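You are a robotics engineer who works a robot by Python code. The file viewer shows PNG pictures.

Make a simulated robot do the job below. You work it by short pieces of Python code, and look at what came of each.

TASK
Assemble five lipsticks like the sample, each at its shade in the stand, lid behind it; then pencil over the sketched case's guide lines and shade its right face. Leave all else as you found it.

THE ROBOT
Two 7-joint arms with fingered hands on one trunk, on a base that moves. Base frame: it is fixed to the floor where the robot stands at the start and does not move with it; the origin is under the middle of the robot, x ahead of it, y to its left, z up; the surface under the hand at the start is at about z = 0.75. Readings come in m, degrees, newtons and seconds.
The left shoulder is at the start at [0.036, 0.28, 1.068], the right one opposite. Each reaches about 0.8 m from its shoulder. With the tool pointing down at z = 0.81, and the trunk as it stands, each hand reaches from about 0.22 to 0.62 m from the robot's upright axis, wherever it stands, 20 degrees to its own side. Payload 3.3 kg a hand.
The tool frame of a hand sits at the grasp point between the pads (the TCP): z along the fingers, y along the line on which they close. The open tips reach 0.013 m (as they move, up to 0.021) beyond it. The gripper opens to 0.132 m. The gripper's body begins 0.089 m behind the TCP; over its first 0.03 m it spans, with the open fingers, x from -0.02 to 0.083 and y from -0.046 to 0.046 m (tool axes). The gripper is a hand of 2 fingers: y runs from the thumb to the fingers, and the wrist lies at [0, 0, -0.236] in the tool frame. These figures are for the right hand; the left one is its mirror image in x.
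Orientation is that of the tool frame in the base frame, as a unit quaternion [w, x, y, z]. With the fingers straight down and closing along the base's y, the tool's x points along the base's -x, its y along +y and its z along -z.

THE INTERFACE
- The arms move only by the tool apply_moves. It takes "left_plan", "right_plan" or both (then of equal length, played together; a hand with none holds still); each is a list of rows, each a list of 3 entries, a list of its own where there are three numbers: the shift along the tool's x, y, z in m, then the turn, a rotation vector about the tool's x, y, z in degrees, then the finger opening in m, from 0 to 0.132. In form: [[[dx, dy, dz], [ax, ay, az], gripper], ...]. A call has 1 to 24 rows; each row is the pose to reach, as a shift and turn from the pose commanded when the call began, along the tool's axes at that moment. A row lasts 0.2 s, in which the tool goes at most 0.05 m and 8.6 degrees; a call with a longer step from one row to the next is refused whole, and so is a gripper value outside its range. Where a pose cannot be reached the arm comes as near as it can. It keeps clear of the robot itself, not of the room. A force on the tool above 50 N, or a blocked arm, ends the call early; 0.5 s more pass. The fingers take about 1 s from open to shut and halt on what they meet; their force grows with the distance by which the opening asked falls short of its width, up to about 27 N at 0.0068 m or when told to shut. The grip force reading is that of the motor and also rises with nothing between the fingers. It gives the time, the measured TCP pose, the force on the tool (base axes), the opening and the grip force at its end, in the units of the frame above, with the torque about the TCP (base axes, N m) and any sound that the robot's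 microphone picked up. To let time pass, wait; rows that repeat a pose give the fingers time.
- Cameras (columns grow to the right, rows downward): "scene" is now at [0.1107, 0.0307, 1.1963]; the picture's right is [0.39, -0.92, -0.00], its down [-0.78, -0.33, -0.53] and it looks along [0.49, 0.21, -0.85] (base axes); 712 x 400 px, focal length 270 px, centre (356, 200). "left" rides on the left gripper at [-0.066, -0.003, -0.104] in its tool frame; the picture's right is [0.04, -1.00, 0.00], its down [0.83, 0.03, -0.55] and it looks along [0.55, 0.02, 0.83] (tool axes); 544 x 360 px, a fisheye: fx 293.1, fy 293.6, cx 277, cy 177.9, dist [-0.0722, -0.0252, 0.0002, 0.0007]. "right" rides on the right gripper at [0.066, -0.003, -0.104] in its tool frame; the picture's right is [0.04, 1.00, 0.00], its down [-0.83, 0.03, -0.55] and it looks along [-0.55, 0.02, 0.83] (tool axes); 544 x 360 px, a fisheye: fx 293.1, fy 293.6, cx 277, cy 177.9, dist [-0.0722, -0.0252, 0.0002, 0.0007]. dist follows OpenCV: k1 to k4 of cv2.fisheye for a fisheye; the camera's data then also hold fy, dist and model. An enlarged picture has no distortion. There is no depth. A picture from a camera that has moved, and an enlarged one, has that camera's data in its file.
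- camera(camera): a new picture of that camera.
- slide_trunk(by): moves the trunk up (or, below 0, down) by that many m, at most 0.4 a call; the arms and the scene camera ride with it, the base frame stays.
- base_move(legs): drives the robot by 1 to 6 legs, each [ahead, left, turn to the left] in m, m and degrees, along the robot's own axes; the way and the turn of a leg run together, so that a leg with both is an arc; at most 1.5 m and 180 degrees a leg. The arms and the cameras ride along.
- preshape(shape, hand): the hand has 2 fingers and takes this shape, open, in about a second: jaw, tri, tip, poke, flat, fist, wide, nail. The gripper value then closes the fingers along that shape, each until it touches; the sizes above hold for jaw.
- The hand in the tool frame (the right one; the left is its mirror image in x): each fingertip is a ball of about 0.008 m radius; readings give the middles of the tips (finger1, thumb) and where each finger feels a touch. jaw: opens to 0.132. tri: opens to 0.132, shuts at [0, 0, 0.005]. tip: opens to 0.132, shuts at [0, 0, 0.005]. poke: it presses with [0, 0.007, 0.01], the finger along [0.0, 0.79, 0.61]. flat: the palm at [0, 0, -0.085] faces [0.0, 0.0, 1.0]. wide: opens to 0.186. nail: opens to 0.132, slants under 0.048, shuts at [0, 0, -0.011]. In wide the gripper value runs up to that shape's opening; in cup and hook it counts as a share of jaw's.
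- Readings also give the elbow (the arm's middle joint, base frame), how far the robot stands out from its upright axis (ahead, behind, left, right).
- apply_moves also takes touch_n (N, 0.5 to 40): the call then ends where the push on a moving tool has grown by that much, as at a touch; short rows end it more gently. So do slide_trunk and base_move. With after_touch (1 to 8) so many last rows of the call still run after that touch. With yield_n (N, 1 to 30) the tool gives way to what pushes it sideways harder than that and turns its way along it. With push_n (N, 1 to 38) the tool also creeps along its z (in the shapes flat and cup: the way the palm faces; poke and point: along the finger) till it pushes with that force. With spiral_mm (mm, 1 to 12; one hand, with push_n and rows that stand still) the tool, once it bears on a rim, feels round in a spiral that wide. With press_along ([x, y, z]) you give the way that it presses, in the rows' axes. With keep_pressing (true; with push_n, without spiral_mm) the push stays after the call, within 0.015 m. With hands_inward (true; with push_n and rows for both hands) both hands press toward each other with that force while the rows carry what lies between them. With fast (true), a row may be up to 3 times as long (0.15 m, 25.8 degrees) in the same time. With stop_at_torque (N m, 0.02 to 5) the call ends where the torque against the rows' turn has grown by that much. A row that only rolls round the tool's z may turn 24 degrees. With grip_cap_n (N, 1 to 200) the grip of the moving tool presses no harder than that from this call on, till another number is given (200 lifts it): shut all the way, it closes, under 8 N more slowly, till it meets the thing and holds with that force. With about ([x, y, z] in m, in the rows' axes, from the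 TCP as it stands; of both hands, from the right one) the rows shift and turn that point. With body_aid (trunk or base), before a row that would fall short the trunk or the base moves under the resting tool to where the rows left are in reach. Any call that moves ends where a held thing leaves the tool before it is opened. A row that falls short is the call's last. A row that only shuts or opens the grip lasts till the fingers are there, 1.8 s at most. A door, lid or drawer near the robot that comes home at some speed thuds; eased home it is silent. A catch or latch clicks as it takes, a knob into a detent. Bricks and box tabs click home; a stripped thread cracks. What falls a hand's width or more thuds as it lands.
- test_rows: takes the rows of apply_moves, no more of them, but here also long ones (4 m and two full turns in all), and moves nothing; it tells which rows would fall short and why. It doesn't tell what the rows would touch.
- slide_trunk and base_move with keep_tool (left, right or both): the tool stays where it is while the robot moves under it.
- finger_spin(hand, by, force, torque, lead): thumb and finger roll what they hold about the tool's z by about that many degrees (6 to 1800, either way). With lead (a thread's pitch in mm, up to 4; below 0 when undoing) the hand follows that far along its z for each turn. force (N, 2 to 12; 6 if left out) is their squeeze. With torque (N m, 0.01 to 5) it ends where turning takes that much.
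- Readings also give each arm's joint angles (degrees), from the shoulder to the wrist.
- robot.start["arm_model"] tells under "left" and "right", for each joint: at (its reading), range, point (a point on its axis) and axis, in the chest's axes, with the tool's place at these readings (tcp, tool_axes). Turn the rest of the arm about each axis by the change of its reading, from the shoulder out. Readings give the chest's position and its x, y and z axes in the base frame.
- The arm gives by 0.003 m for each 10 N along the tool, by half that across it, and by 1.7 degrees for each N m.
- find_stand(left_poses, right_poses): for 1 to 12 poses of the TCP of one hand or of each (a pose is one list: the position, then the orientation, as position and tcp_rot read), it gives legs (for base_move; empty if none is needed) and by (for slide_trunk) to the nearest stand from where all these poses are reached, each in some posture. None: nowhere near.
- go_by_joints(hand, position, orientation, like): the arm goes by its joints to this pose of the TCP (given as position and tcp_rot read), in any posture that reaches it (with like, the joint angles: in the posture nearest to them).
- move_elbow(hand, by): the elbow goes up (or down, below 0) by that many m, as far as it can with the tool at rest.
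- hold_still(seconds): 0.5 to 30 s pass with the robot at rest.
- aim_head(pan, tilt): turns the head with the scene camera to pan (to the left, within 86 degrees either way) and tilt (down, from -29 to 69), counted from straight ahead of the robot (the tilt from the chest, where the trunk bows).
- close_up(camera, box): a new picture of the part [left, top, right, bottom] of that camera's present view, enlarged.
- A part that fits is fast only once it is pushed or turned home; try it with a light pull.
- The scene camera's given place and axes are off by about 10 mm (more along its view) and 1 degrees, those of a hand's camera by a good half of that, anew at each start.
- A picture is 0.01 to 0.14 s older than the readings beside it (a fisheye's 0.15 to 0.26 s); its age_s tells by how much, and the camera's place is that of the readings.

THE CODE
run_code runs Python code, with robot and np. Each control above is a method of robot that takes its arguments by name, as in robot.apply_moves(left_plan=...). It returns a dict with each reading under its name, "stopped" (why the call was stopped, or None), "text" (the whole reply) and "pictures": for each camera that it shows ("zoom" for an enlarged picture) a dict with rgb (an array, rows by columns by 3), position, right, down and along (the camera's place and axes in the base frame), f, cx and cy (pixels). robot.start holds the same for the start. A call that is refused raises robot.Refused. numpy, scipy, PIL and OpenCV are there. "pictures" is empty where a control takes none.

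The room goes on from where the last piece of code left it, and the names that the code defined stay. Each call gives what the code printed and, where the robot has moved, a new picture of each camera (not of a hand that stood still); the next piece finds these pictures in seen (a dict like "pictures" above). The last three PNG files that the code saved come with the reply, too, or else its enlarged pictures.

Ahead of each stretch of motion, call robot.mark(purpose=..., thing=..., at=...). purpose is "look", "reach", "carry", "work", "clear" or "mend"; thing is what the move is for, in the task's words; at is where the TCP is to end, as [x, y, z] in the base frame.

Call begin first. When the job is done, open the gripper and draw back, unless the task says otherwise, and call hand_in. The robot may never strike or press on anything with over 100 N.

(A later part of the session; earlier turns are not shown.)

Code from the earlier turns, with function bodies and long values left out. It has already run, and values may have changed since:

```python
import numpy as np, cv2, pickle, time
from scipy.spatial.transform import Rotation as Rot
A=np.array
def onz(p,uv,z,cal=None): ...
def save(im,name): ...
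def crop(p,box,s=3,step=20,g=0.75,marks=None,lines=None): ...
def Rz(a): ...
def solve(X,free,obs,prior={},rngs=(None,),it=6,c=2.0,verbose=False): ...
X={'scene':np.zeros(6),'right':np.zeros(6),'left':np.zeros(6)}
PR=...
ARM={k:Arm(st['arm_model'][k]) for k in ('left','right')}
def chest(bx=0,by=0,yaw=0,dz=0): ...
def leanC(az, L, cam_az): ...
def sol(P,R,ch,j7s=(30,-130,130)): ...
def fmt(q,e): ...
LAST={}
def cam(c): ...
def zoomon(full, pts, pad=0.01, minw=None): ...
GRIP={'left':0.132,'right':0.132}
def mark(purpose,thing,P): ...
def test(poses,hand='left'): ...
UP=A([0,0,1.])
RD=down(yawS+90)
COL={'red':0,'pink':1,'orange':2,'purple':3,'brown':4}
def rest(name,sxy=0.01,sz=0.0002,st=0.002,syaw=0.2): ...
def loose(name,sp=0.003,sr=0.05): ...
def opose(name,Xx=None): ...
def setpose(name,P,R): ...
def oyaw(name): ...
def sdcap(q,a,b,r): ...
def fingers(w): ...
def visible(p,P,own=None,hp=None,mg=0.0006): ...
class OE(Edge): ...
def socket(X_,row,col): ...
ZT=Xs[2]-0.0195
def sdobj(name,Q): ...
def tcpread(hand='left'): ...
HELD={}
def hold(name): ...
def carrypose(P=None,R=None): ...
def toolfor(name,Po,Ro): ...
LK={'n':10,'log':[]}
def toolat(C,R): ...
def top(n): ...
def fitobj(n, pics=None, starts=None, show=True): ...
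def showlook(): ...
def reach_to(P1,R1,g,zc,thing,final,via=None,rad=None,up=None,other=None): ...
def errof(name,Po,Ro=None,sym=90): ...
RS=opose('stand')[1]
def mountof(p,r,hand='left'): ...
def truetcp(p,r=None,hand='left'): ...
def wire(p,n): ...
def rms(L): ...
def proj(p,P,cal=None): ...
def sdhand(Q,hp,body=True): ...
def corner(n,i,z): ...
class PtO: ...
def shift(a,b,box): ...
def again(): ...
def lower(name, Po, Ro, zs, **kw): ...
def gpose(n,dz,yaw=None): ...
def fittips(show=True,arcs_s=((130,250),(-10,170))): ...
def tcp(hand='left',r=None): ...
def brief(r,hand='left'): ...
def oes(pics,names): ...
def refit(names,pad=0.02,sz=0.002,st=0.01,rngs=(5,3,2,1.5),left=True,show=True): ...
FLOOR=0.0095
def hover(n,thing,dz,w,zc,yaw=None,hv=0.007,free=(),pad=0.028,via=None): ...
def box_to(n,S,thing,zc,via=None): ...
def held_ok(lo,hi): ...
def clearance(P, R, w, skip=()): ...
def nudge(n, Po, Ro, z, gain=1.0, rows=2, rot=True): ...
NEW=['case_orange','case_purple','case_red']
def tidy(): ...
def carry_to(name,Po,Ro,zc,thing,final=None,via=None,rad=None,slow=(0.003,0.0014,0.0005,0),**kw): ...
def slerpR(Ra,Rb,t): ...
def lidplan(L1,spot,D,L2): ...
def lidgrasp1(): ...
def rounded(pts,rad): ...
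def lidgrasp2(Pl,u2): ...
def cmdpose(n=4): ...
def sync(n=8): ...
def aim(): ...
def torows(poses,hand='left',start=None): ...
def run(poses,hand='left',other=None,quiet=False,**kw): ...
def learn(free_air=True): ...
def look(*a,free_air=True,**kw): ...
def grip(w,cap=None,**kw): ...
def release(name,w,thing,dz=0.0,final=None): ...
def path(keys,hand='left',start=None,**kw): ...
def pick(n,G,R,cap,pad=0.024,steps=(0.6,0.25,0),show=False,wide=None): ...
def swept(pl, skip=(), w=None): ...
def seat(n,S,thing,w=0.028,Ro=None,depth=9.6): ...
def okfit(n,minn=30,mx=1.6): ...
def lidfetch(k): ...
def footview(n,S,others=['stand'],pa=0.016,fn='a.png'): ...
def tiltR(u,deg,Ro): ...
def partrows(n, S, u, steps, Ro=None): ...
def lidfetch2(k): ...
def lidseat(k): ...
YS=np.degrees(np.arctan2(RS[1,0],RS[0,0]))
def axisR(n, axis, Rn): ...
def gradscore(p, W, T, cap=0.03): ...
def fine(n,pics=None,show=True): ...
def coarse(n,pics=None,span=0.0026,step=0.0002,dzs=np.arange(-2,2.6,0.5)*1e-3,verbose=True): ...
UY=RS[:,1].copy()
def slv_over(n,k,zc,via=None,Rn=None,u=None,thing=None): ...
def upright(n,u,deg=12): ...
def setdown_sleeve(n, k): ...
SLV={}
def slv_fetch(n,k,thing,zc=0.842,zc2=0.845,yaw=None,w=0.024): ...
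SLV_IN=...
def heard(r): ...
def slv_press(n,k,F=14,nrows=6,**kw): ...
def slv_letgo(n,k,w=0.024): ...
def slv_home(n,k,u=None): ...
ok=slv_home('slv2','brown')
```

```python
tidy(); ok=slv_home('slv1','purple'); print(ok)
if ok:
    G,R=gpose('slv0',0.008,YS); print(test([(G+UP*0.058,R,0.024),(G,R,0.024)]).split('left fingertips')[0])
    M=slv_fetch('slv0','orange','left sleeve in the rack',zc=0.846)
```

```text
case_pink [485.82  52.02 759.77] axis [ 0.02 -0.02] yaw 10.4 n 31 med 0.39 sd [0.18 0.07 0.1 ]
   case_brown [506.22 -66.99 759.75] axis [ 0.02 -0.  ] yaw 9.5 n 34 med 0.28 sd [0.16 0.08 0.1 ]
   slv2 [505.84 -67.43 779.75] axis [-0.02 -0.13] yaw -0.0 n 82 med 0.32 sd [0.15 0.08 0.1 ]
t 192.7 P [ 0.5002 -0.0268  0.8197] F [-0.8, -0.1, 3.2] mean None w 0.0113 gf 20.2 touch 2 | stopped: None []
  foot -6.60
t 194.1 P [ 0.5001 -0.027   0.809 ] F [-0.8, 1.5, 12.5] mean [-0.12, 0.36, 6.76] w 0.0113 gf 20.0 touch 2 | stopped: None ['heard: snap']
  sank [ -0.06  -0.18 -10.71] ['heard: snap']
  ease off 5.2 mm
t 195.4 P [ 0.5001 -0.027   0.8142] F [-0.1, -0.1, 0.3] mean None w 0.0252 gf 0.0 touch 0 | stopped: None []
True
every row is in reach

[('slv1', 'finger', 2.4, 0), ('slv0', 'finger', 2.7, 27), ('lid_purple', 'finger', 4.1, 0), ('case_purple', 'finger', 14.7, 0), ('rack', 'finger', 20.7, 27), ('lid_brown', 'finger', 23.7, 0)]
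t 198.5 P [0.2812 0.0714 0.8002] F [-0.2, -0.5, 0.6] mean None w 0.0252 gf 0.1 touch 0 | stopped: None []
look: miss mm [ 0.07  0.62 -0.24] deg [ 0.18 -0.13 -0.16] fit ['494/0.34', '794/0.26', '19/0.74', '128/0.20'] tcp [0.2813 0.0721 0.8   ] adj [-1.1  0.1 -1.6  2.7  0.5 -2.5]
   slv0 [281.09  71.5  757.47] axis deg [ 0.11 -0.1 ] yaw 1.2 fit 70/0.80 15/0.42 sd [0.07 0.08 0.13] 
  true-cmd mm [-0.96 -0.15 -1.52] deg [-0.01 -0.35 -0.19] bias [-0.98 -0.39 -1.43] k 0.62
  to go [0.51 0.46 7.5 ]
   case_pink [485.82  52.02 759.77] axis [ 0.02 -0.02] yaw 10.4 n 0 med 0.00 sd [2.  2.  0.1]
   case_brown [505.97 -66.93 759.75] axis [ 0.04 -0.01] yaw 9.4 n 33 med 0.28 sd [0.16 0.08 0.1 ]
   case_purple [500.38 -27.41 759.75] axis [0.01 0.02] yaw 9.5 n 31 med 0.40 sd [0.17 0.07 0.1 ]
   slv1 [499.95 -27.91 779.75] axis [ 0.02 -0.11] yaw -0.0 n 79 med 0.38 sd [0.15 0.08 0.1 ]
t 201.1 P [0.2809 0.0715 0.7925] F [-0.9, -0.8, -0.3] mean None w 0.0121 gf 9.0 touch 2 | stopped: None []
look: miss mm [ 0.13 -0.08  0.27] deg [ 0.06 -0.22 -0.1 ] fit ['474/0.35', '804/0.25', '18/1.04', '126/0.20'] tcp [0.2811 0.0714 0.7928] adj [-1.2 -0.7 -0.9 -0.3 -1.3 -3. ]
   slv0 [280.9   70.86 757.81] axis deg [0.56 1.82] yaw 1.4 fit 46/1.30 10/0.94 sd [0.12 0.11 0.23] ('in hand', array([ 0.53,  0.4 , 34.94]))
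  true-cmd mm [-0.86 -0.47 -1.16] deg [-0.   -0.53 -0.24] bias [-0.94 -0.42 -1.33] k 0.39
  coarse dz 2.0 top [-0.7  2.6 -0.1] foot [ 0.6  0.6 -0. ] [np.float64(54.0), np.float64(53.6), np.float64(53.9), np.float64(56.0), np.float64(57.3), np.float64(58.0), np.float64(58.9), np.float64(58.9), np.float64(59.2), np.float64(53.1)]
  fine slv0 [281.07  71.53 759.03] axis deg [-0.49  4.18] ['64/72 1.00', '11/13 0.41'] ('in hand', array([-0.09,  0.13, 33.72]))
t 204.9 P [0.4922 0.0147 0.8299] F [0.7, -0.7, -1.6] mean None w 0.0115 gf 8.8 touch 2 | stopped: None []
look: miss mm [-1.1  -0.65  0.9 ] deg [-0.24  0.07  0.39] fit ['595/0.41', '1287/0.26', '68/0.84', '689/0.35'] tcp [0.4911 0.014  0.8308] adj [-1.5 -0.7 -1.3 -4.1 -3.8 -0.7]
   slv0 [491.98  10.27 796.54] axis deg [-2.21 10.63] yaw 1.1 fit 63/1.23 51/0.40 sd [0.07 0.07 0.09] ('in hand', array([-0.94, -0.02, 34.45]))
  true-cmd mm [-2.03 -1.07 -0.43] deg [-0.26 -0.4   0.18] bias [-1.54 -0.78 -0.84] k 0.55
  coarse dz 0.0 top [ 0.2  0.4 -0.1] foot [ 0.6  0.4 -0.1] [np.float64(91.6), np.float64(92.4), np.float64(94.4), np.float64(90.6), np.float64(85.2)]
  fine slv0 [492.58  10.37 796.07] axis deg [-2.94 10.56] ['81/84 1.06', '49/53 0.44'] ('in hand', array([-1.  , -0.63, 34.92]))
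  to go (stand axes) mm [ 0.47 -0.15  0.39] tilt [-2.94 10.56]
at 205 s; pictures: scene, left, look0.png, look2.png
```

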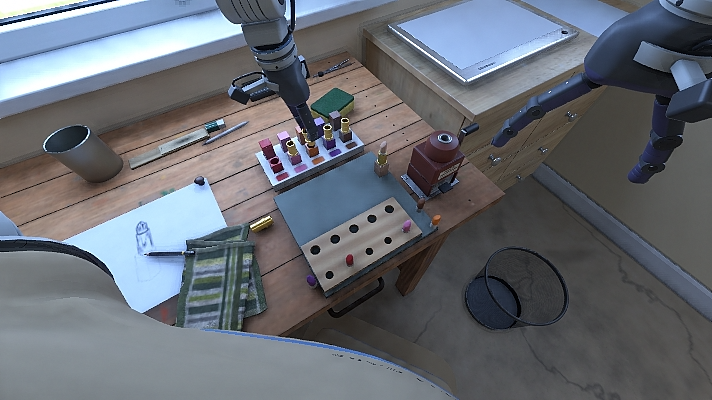

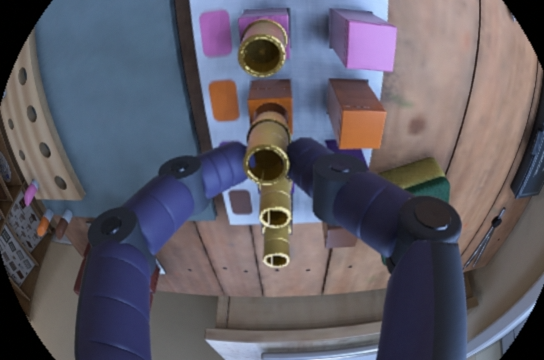

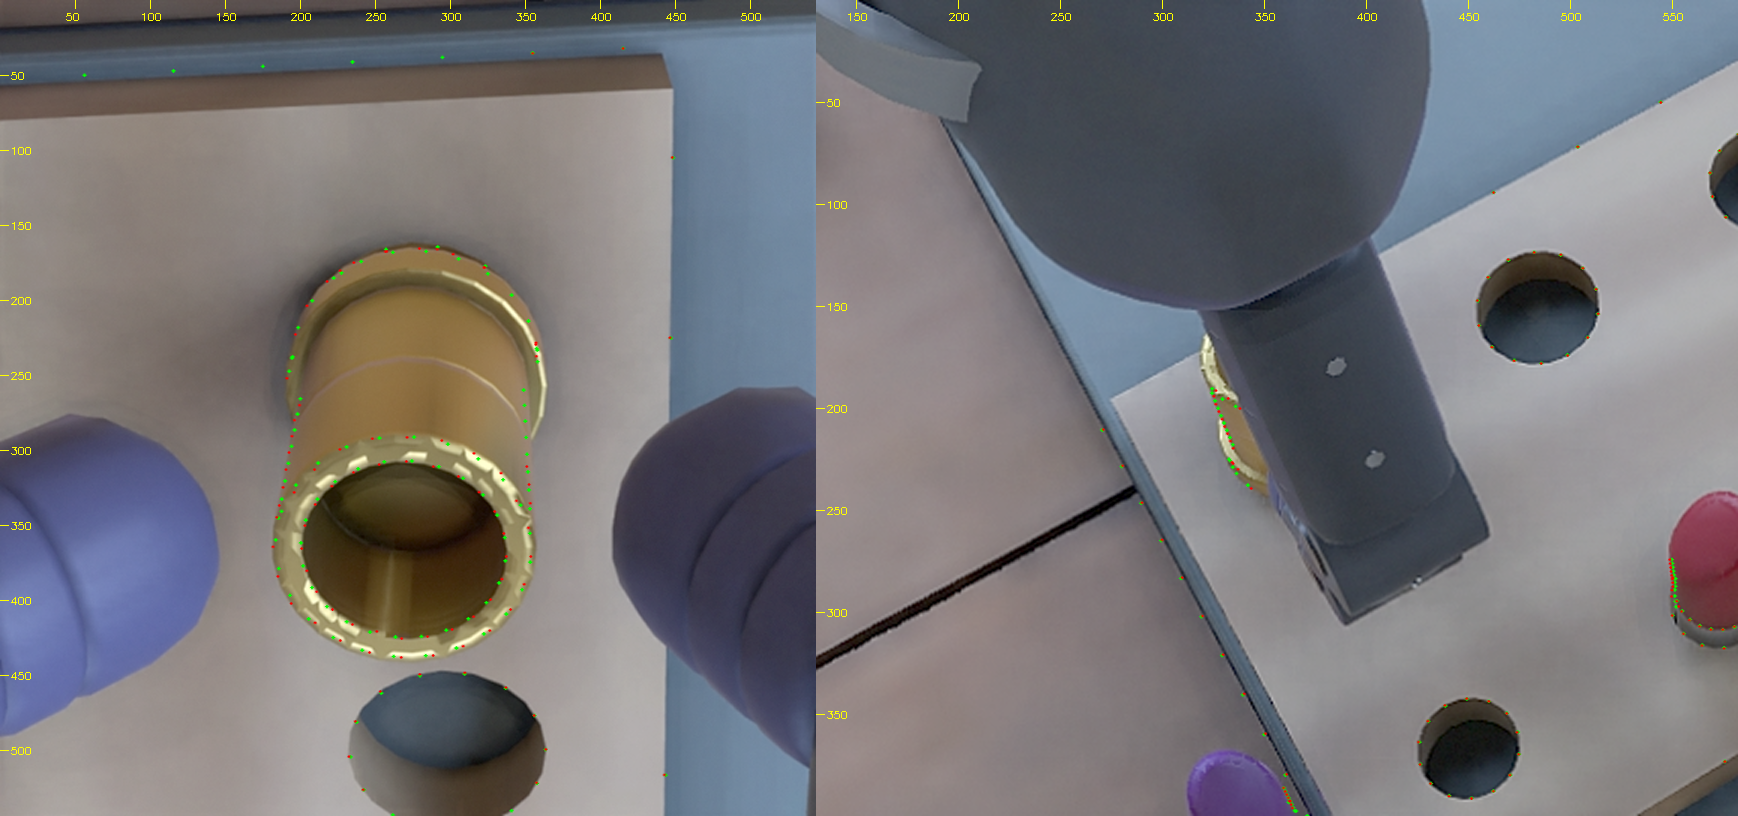

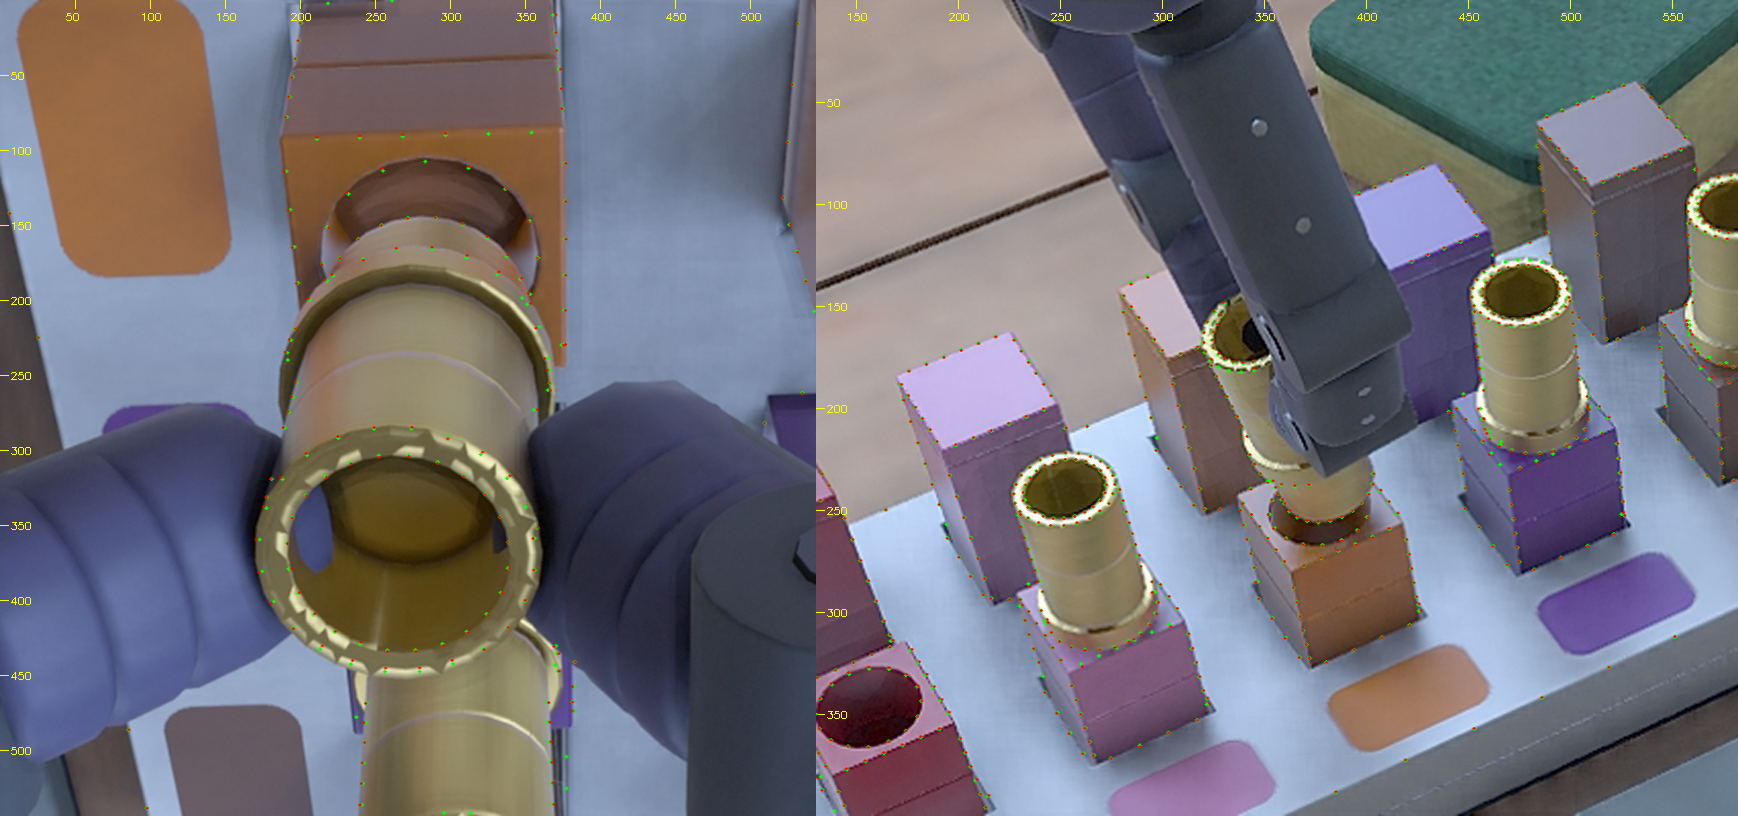

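```python
tidy(); print(np.degrees(HELD['slv0'][1][:,2]).round(1), LAST['left_touch']); ok=slv_home('slv0','orange'); print(ok)
```

```text
case_pink [485.56  51.98 759.78] axis [ 0.04 -0.01] yaw 10.3 n 34 med 0.37 sd [0.17 0.06 0.1 ]
   case_brown [506.05 -66.97 759.76] axis [0.06 0.01] yaw 9.5 n 33 med 0.25 sd [0.16 0.08 0.1 ]
   case_purple [500.63 -27.46 759.76] axis [0.05 0.05] yaw 9.6 n 34 med 0.28 sd [0.16 0.07 0.1 ]
[ -3.    0.7 -57.2] [[-0.0018, 0.0083, 0.0053], [-0.002, -0.008, 0.0053]]
t 207.9 P [0.493  0.0097 0.8197] F [0.2, -0.3, 2.6] mean None w 0.0118 gf 19.6 touch 2 | stopped: None []
  foot -6.60
t 209.4 P [0.4927 0.01   0.8088] F [0.1, 0.6, 9.4] mean [0.27, -0.43, 6.25] w 0.0127 gf 19.8 touch 2 | stopped: None ['heard: snap']
  sank [ -0.23   0.29 -10.87] ['heard: snap']
  ease off 5.4 mm
t 211.0 P [0.4927 0.01   0.8142] F [0.3, 0.1, 0.1] mean None w 0.0251 gf 0.1 touch 0 | stopped: None []
True
at 211 s; pictures: scene, left, 968_zoom.png
```

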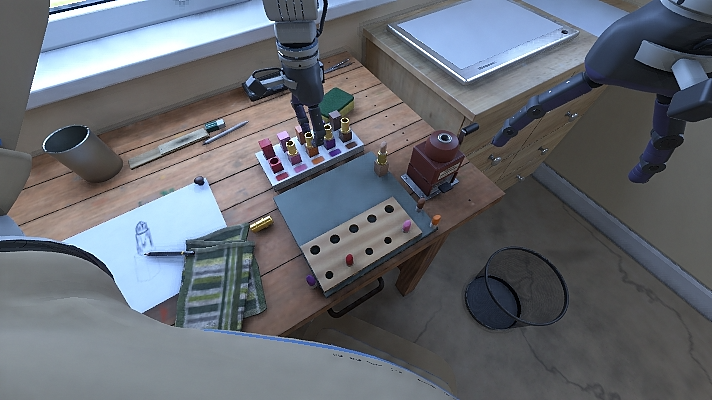

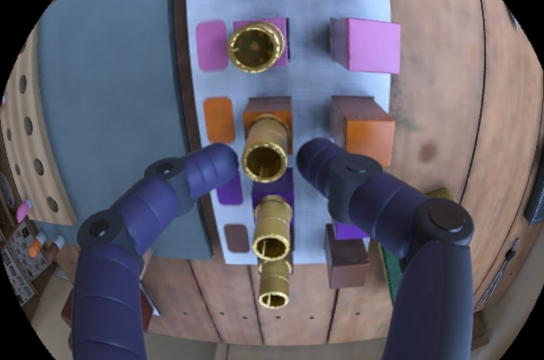

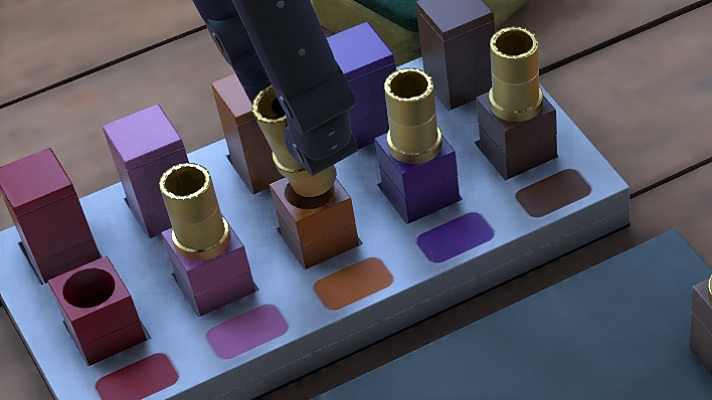

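```python
FS=cam('scene'); FS['adj']=LK['as']
za=zoomon(FS,[opose('slvly')[0],top('slvly')],0.03); zb=zoomon(FS,[opose('bul_purple')[0],top('bul_red')],0.02); zc_=zoomon(FS,[opose('bul_orange')[0],top('bul_brown'),top('bul_pink')],0.015); zd=zoomon(FS,[[0.415,0.31,0.75],[0.37,0.235,0.76]],0.04)
ims=[crop(z_,[0,0,712,400],s=1.4,step=100,g=0.7) for z_ in (za,zb,zc_,zd)]
save(np.vstack([np.hstack(ims[:2]),np.hstack(ims[2:])]),'a.png')
print(np.degrees(ARM['left'].lim).round(0))
```

```text
[[ -66.  170.]
 [ -23.  147.]
 [-147.  147.]
 [   2.  144.]
 [ -84.   84.]
 [-115.  115.]
 [-172.  172.]]
at 211 s; pictures: a.png
```

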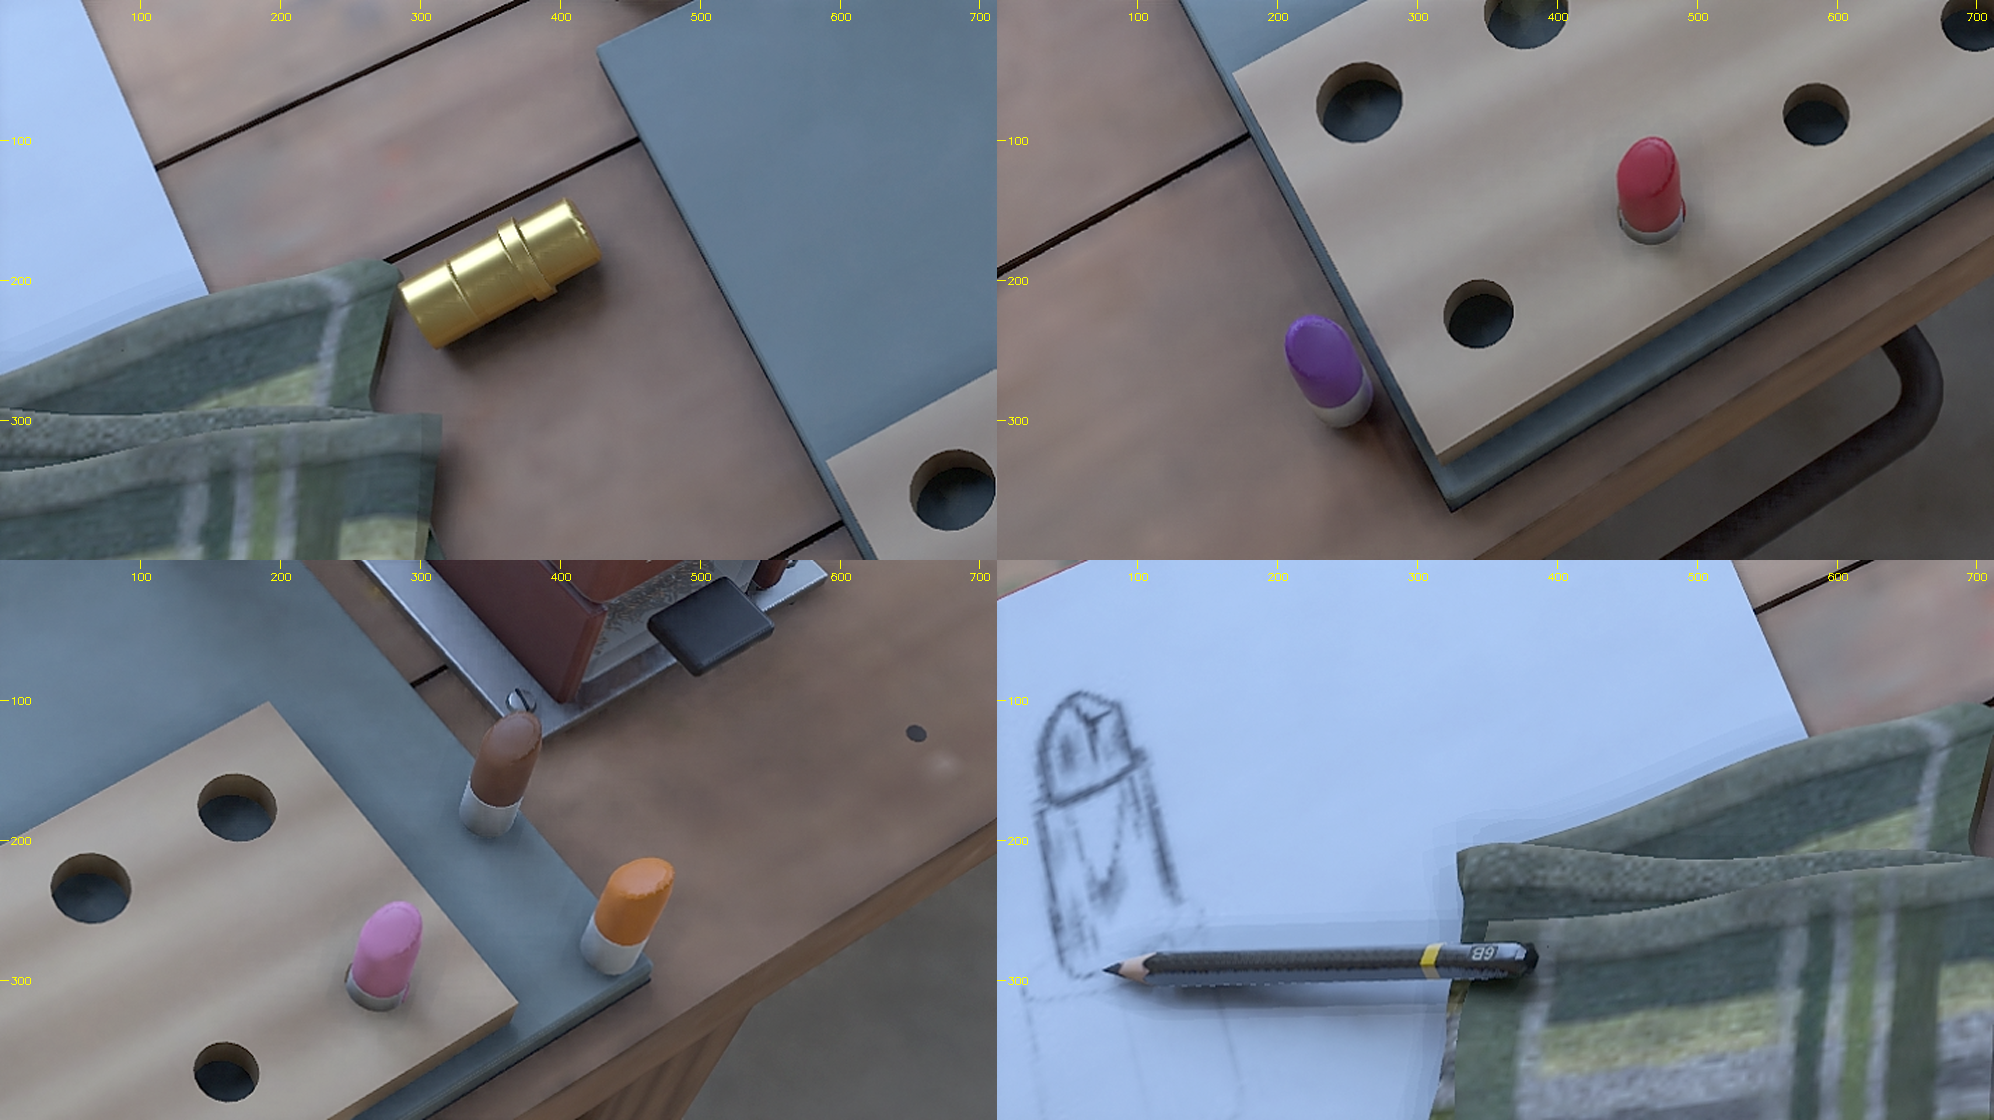

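```python
refit_=None
za['hp']=None; loose('slvly',0.002,0.05); of=oes([za],['slvly']); PR['o_slvly']=(X['o_slvly'].copy(),A([0.003,0.003,0.0003,0.01,0.05,0.05])); solve(X,['o_slvly'],of,PR,rngs=(6,3,2),it=3)
Ps,Rs_=opose('slvly'); print(Ps,Rs_[:,2],top('slvly'))
print('cloth corners', [onz(za,A(u),z_).round(4) for u,z_ in (([287,192],0.755),([265,280],0.755),([315,297],0.765),([308,375],0.765))])
print('pencil', onz(zd,A([76,293]),0.7505).round(4), onz(zd,A([385,283]),0.769).round(4), onz(zd,A([100,340]),0.75).round(4))
def ly_poses(L,azp,sg=0.026,camlow=False,k='red'):
    Ps,Rs_=opose('slvly'); ax=Rs_[:,2]; az=np.degrees(np.arctan2(ax[1],ax[0])); C=Ps+ax*sg; C[2]=max(C[2],ZT+0.0092)
    R1=leanC(az,L,az if camlow else az+180); G=toolat(C,R1); t,Q=R1.T@(Ps-G),R1.T@Rs_
    R2=leanC(azp,90-L,azp+180 if camlow else azp); a0=R2@Q[:,2]; c=np.cross(a0,UP); R2=Rot.from_rotvec(c/np.linalg.norm(c)*np.arctan2(np.linalg.norm(c),a0@UP)).as_matrix()@R2
    return (G,R1),(top('case_'+k)-UP*0.0116-R2@t,R2)
print(leanC(100,0,100).round(2)[:,0], LAST['chest position'])
for hd in (-44,-35,-25,-15,-5):
    ch=chest(-0.010,0.112,hd); print('heading',hd,'shoulder',(ch[0]+ch[1]@A([0,0.28,0])).round(3))
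    for camlow,Ls in ((False,(35,45,55)),(True,(20,30))):
        for L in Ls:
            (G,R1),_=ly_poses(L,145,camlow=camlow); q,e=sol(G,R1,ch); row=' low' if camlow else ' top'
            row+=' L%d pick %s j7 %4.0f | place'%(L,fmt(q,e),np.degrees(q[6]))
            for azp in (100,125,145,170,190):
                _,(G2,R2)=ly_poses(L,azp,camlow=camlow); q,e=sol(G2,R2,ch); row+='  %d:%s(%4.0f)'%(azp,fmt(q,e),np.degrees(q[6]))
            print(row)
```

```text
[0.3723 0.1283 0.759 ] [-0.2016  0.9792 -0.0241] [0.3644 0.1663 0.758 ]
cloth corners [array([0.3803, 0.168 , 0.755 ]), array([0.3532, 0.179 , 0.755 ]), array([0.3364, 0.164 , 0.765 ]), array([0.3134, 0.17  , 0.765 ])]
pencil [0.3925 0.352  0.7505] [0.3507 0.2599 0.769 ] [0.3749 0.3455 0.75  ]
[ 0.17 -0.98  0.  ] [0.0054, 0.1002, 1.059]
heading -44 shoulder [0.202 0.3   1.069]
 top L35 pick x73 j7  172 | place  100:  8( -21)  125:x34( -26)  145:x53(  62)  170:x33(-162)  190:  1(-164)
 top L45 pick x47 j7  140 | place  100:  6(  -6)  125:x37(  17)  145:x58( 110)  170:x27(-172)  190:x7(-172)
 top L55 pick x16 j7  126 | place  100:  6(   9)  125:x22(  48)  145:x38( 101)  170:x10( 157)  190:  1( 171)
 low L20 pick x70 j7   26 | place  100: 15( 147)  125:x2( 120)  145:x19(  86)  170:x111(  15)  190:x75(  14)
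 low L30 pick x73 j7   -6 | place  100: 10( 154)  125:x25( 142)  145:x47(  83)  170:x55(  18)  190:x16(  17)
heading -35 shoulder [0.17  0.331 1.069]
 top L35 pick x42 j7  172 | place  100: 15( -17)  125:  1( -11)  145:x12(  28)  170:x12(-172)  190:x23(-172)
 top L45 pick x27 j7  153 | place  100: 14(  -4)  125:  1(  33)  145:x11( 118)  170:  4( 168)  190:  1( 171)
 top L55 pick x3 j7  135 | place  100: 16(   8)  125:  5(  51)  145:  2( 102)  170:  9( 144)  190:  7( 158)
 low L20 pick x26 j7   33 | place  100: 21( 150)  125:  5( 129)  145:  1(  76)  170:x99(   2)  190:x90(   0)
 low L30 pick x39 j7   11 | place  100: 14( 158)  125:  2( 149)  145:x9(  70)  170:x40(   5)  190:x31(   1)
heading -25 shoulder [0.129 0.359 1.069]
 top L35 pick   1 j7 -170 | place  100: 25( -17)  125: 10(  -0)  145:  4( 133)  170:  0( 169)  190:x17( 164)
 top L45 pick   2 j7  166 | place  100: 26(  -6)  125: 12(  28)  145: 10(  94)  170:  6( 147)  190:  3( 156)
 top L55 pick   5 j7  147 | place  100: 29(   3)  125: 18(  42)  145: 16(  85)  170: 11( 128)  190:  8( 144)
 low L20 pick   5 j7   34 | place  100: 26( 146)  125: 13( 141)  145: 10( -93)  170:x71( 172)  190:x103( -14)
 low L30 pick   2 j7   20 | place  100: 16( 156)  125:  9( 163)  145:  7(-120)  170:x22( 172)  190:x45( -15)
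heading -15 shoulder [0.084 0.379 1.069]
 top L35 pick   0 j7 -172 | place  100: 38( -21)  125: 21(  -1)  145: 18(  48)  170:  0( 147)  190:x32( 147)
 top L45 pick   3 j7  169 | place  100: 39(  -9)  125: 25(  20)  145: 21(  70)  170:  8( 127)  190:  2( 141)
 top L55 pick  14 j7  153 | place  100: 35(  -1)  125: 29(  34)  145: 21(  70)  170: 13( 112)  190:  7( 130)
 low L20 pick  18 j7   25 | place  100: 36( 136)  125: 23( 146)  145: 19( 106)  170:x27( 172)  190:x55( 172)
 low L30 pick  13 j7   14 | place  100: 25( 147)  125: 12( 160)  145: 17( 113)  170:  1( 171)  190:x33( 172)
heading -5 shoulder [0.037 0.391 1.069]
 top L35 pick   0 j7 -172 | place  100: 52( -20)  125: 34(  -6)  145: 29(  16)  170:  3( 122)  190:x46( 129)
 top L45 pick   8 j7  164 | place  100: 46( -12)  125: 37(  14)  145: 29(  52)  170: 10( 107)  190:x9( 122)
 top L55 pick  21 j7  151 | place  100: 37(  -7)  125: 33(  25)  145: 24(  57)  170: 14(  96)  190:  2( 114)
 low L20 pick  25 j7   16 | place  100: 34( 138)  125: 34( 135)  145: 28( 119)  170:  1( 171)  190:  0( 171)
 low L30 pick  26 j7    6 | place  100: 28( 144)  125: 24( 148)  145: 27( 114)  170: 19( 150)  190:  2( 161)
at 211 s; pictures: none, as the robot has not moved
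```

```python
print('case_s yaw',oyaw('case_s'), 'wall foot',[onz(FS,A(u),0.0).round(2) for u in ([540,190],[620,245],[700,300])])
ims=[]; SL={}
for n_ in ['bul_s','bul_red','bul_pink','bul_purple','bul_brown','bul_orange']:
    P,R=opose(n_); z_=zoomon(FS,[P+UP*0.02],0.012); best=[]
    t=np.linspace(0,2*np.pi,40,endpoint=False)
    for ph in np.radians(np.arange(-180,180,6)):
        for h0 in np.arange(0.027,0.0331,0.0005):
            for k_ in (0.6,0.7,0.8,0.9,1.0):
                r0=0.0054; W=P+np.stack([r0*np.cos(t),r0*np.sin(t),h0+k_*r0*np.cos(t-ph)],1); T=np.stack([-np.sin(t),np.cos(t),-k_*np.sin(t-ph)],1)
                best.append((W,T,ph,h0,k_))
    sc_=gradscore(z_,A([b[0] for b in best]),A([b[1] for b in best]),cap=0.02).sum(1); b=best[sc_.argmax()]; SL[n_]=np.degrees(b[2])
    print(n_,'az %.0f h0 %.1f k %.1f score %.1f'%(np.degrees(b[2]),b[3]*1000,b[4],sc_.max()))
    u=proj(z_,P+UP*0.02)[0]; bx=[int(u[0]-60),int(u[1]-80),int(u[0]+60),int(u[1]+80)]; im=crop(z_,bx,s=3,step=100,g=0.7)
    for m in proj(z_,b[0]): cv2.circle(im,(int((m[0]-bx[0])*3),int((m[1]-bx[1])*3)),1,(0,255,0),-1)
    ims.append(im)
hh=min(i.shape[0] for i in ims); save(np.hstack([i[:hh] for i in ims]),'a.png')
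```

```text
case_s yaw 9.566904580470116 wall foot [array([ 0.5 , -1.14,  0.  ]), array([ 0.11, -1.26,  0.  ]), array([-0.19, -1.35,  0.  ])]
bul_s az -96 h0 33.0 k 0.7 score 29.5
bul_red az -114 h0 32.5 k 0.6 score 32.2
bul_pink az -108 h0 32.0 k 0.7 score 33.6
bul_purple az 78 h0 31.5 k 0.9 score 29.6
bul_brown az -108 h0 32.5 k 0.6 score 29.1
bul_orange az -156 h0 32.5 k 0.7 score 36.8
at 211 s; pictures: none, as the robot has not moved
```

View /workdir/runs/start0/a.png

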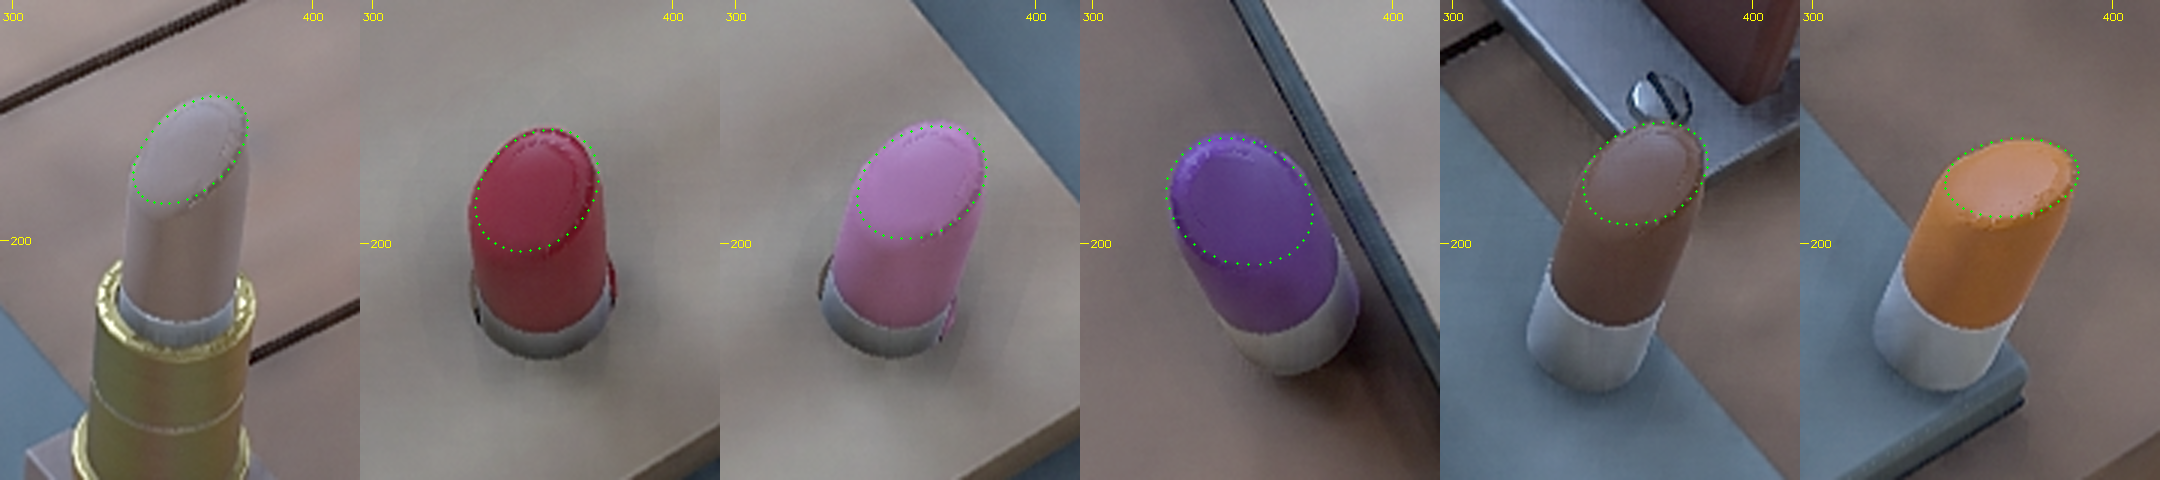

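```python
HB=0.0225
def bpose(n,R): P,Ro=opose(n); return toolat(P+Ro[:,2]*HB,R),R
def bul_reach(n,R,thing,zc,w=0.021,hv=0.012,via=None,rshift=None,dry=False):
    G,_=bpose(n,R); P0,R0_=aim(); H=G-R[:,2]*hv; Tp=G-R[:,2]*(zc-G[2])/-R[2,2]
    keys=[([P0[0],P0[1],zc],R0_,None)]+(via or [])+[(Tp,R,w),(H,R,w)]
    rad=[(min(0.02,(zc-P0[2])*0.45),0.03)]+[0.04]*len(via or [])+[(0.03,min(0.015,(zc-H[2])*0.45))]
    sw=swept(path(keys,rad=rad,v=0.012,w=4)); print(sw); pl=path(keys,rad=rad,v=0.036); print(len(pl),test(pl).split('left fingertips')[0])
    if dry: return
    assert sw[0][2]>0.5
    other=None
    if rshift is not None:
        other=torows(path([(tcp('right')[0]+rshift,None,0.132)],hand='right',n=min(len(pl),9)),'right'); other+=[other[-1]]*(min(len(pl),24)-len(other))
    mark('reach',thing,G); run(pl,other=other)
    look([top(n),opose(n)[0]],free=[n],pad=0.018); G,_=bpose(n,R); print('  to go',(tcp()[1].T@(G-tcp()[0])*1000).round(2)); return G,R
G,R=bul_reach('bul_pink',RD,'pink bullet',0.846,rshift=A([-0.06,-0.08,0])); tidy()
```

```text
[('slv0', 'finger', 2.9, 0), ('bul_pink', 'finger', 3.5, 28), ('lid_orange', 'finger', 5.4, 0), ('case_orange', 'finger', 14.9, 0), ('rack', 'finger', 16.8, 28), ('lid_purple', 'finger', 21.7, 0)]
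11 every row is in reach

t 214.5 P [ 0.2578 -0.0867  0.796 ] F [-0.3, -0.2, 0.7] mean None w 0.0236 gf 0.1 touch 0 | stopped: None ["right joints allow a turn about the tool's z of: [100.0, -250.0]"]
look: miss mm [ 1.03 -0.43  0.93] deg [ 0.41 -0.2   0.13] fit ['254/0.28', '1214/0.27', '20/0.54', '89/0.13'] tcp [ 0.2588 -0.0871  0.7969] adj [-1.7 -1.3 -1.2  2.7 -6.6 -1.5]
   bul_pink [257.93 -86.81 757.49] axis deg [-0.02 -0.  ] yaw 1.1 fit 34/1.11 37/0.21 sd [0.05 0.07 0.14] 
  true-cmd mm [-0.51 -1.21  0.09] deg [ 0.23 -0.62  0.19] bias [-0.89 -1.05 -0.25] k 0.63
  to go [-0.45  1.06 12.75]
   case_pink [485.88  51.9  759.79] axis [ 0.05 -0.01] yaw 10.2 n 34 med 0.31 sd [0.18 0.06 0.1 ]
   case_brown [505.93 -67.01 759.76] axis [0.07 0.01] yaw 9.4 n 30 med 0.26 sd [0.17 0.08 0.1 ]
   case_purple [500.22 -27.47 759.77] axis [0.05 0.05] yaw 9.5 n 33 med 0.29 sd [0.17 0.07 0.1 ]
   case_orange [493.14  12.58 759.76] axis [ 0.01 -0.02] yaw 9.7 n 34 med 0.34 sd [0.17 0.07 0.1 ]
   slv0 [492.7   12.48 779.75] axis [ 0.01 -0.  ] yaw 0.0 n 78 med 0.34 sd [0.15 0.07 0.1 ]
at 215 s; pictures: scene, right, left, look0.png
```

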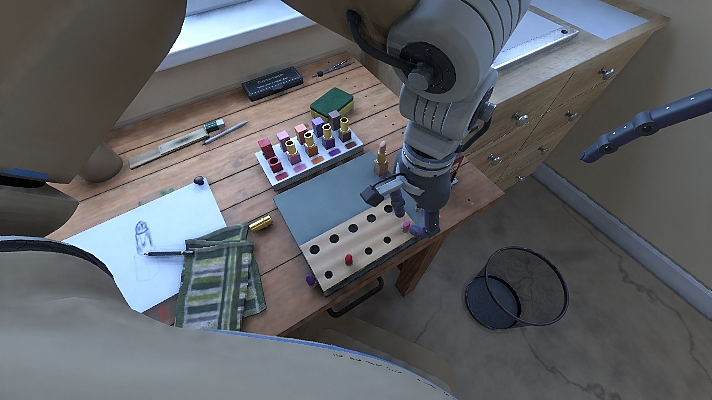

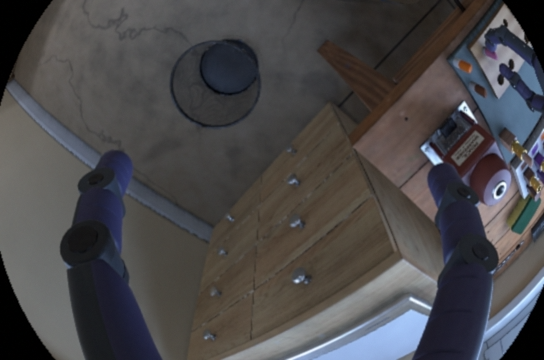

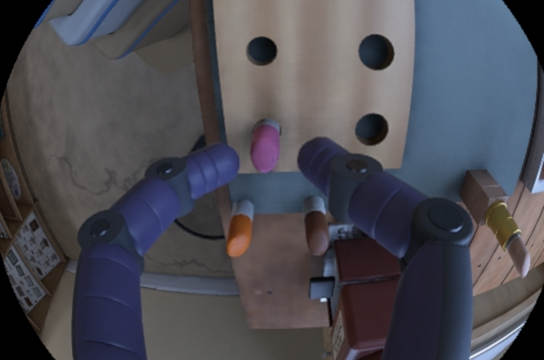

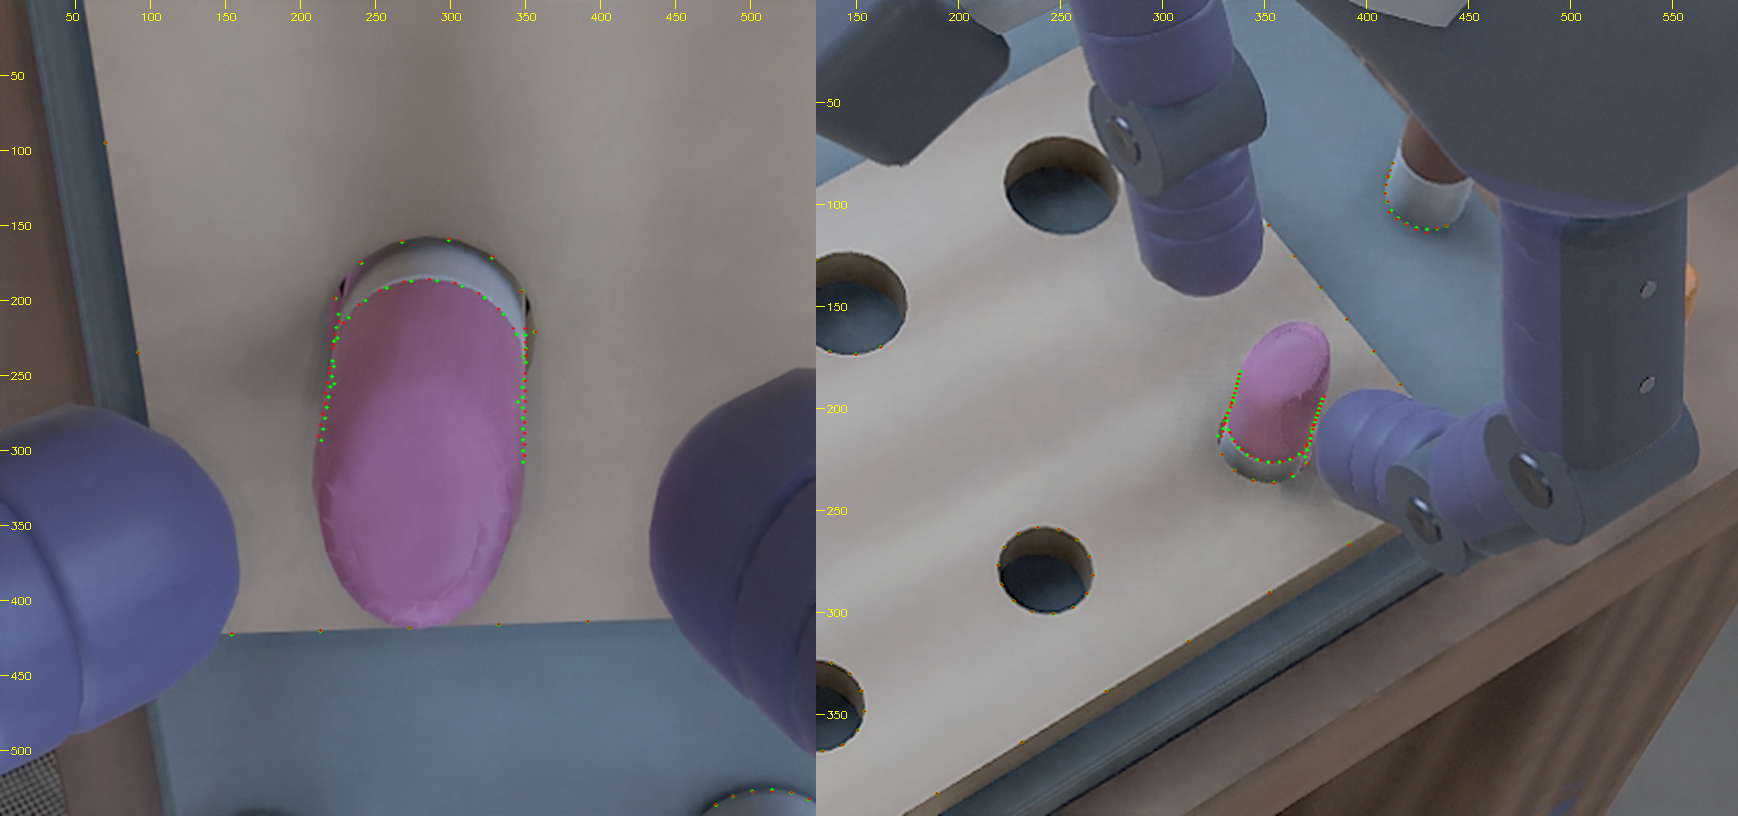

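```python
HB=0.022; G,R=bpose('bul_pink',RD)
pick('bul_pink',G,R,5,pad=0.018); coarse('bul_pink',span=0.002,dzs=np.arange(-1,1.6,0.5)*1e-3); fine('bul_pink'); print(LAST['left_touch'],LAST['left_fingertips'])
```

```text
t 217.2 P [ 0.2577 -0.0867  0.7837] F [-0.3, -0.1, 0.1] mean None w 0.0089 gf 4.6 touch 2 | stopped: None []
look: miss mm [-0.13  0.13 -0.37] deg [-0.07 -0.04 -0.39] fit ['219/0.23', '1215/0.26', '21/0.78', '85/0.13'] tcp [ 0.2576 -0.0866  0.7833] adj [-2.3  0.2 -0.6 -1.5 -5.6 -3. ]
   bul_pink [258.25 -87.54 757.66] axis deg [-2.32  0.83] yaw 0.8 fit 11/0.41 19/0.34 sd [0.17 0.29 0.27] ('in hand', array([ 0.99, -0.5 , 25.66]))
  true-cmd mm [-1.02 -0.91 -0.63] deg [ 0.03 -0.6  -0.24] bias [-0.94 -0.99 -0.4 ] k 0.39
  coarse dz -0.5 top [-0.2  0.2 -0. ] foot [ 0.  -0.2  0. ] [np.float64(20.7), np.float64(20.8), np.float64(20.8), np.float64(20.2), np.float64(19.2), np.float64(18.8)]
  fine bul_pink [258.27 -87.71 757.76] axis deg [-2.51  1.61] ['14/14 0.51', '19/19 0.29'] ('in hand', array([ 1.17, -0.49, 25.56]))
[[0.0006, 0.0069, 0.0051], [0.0008, -0.0049, 0.0053]] [[0.0005, 0.0132, 0.0051], [0.0008, -0.0114, 0.0055]]
at 217 s; pictures: scene, left, look1.png
```

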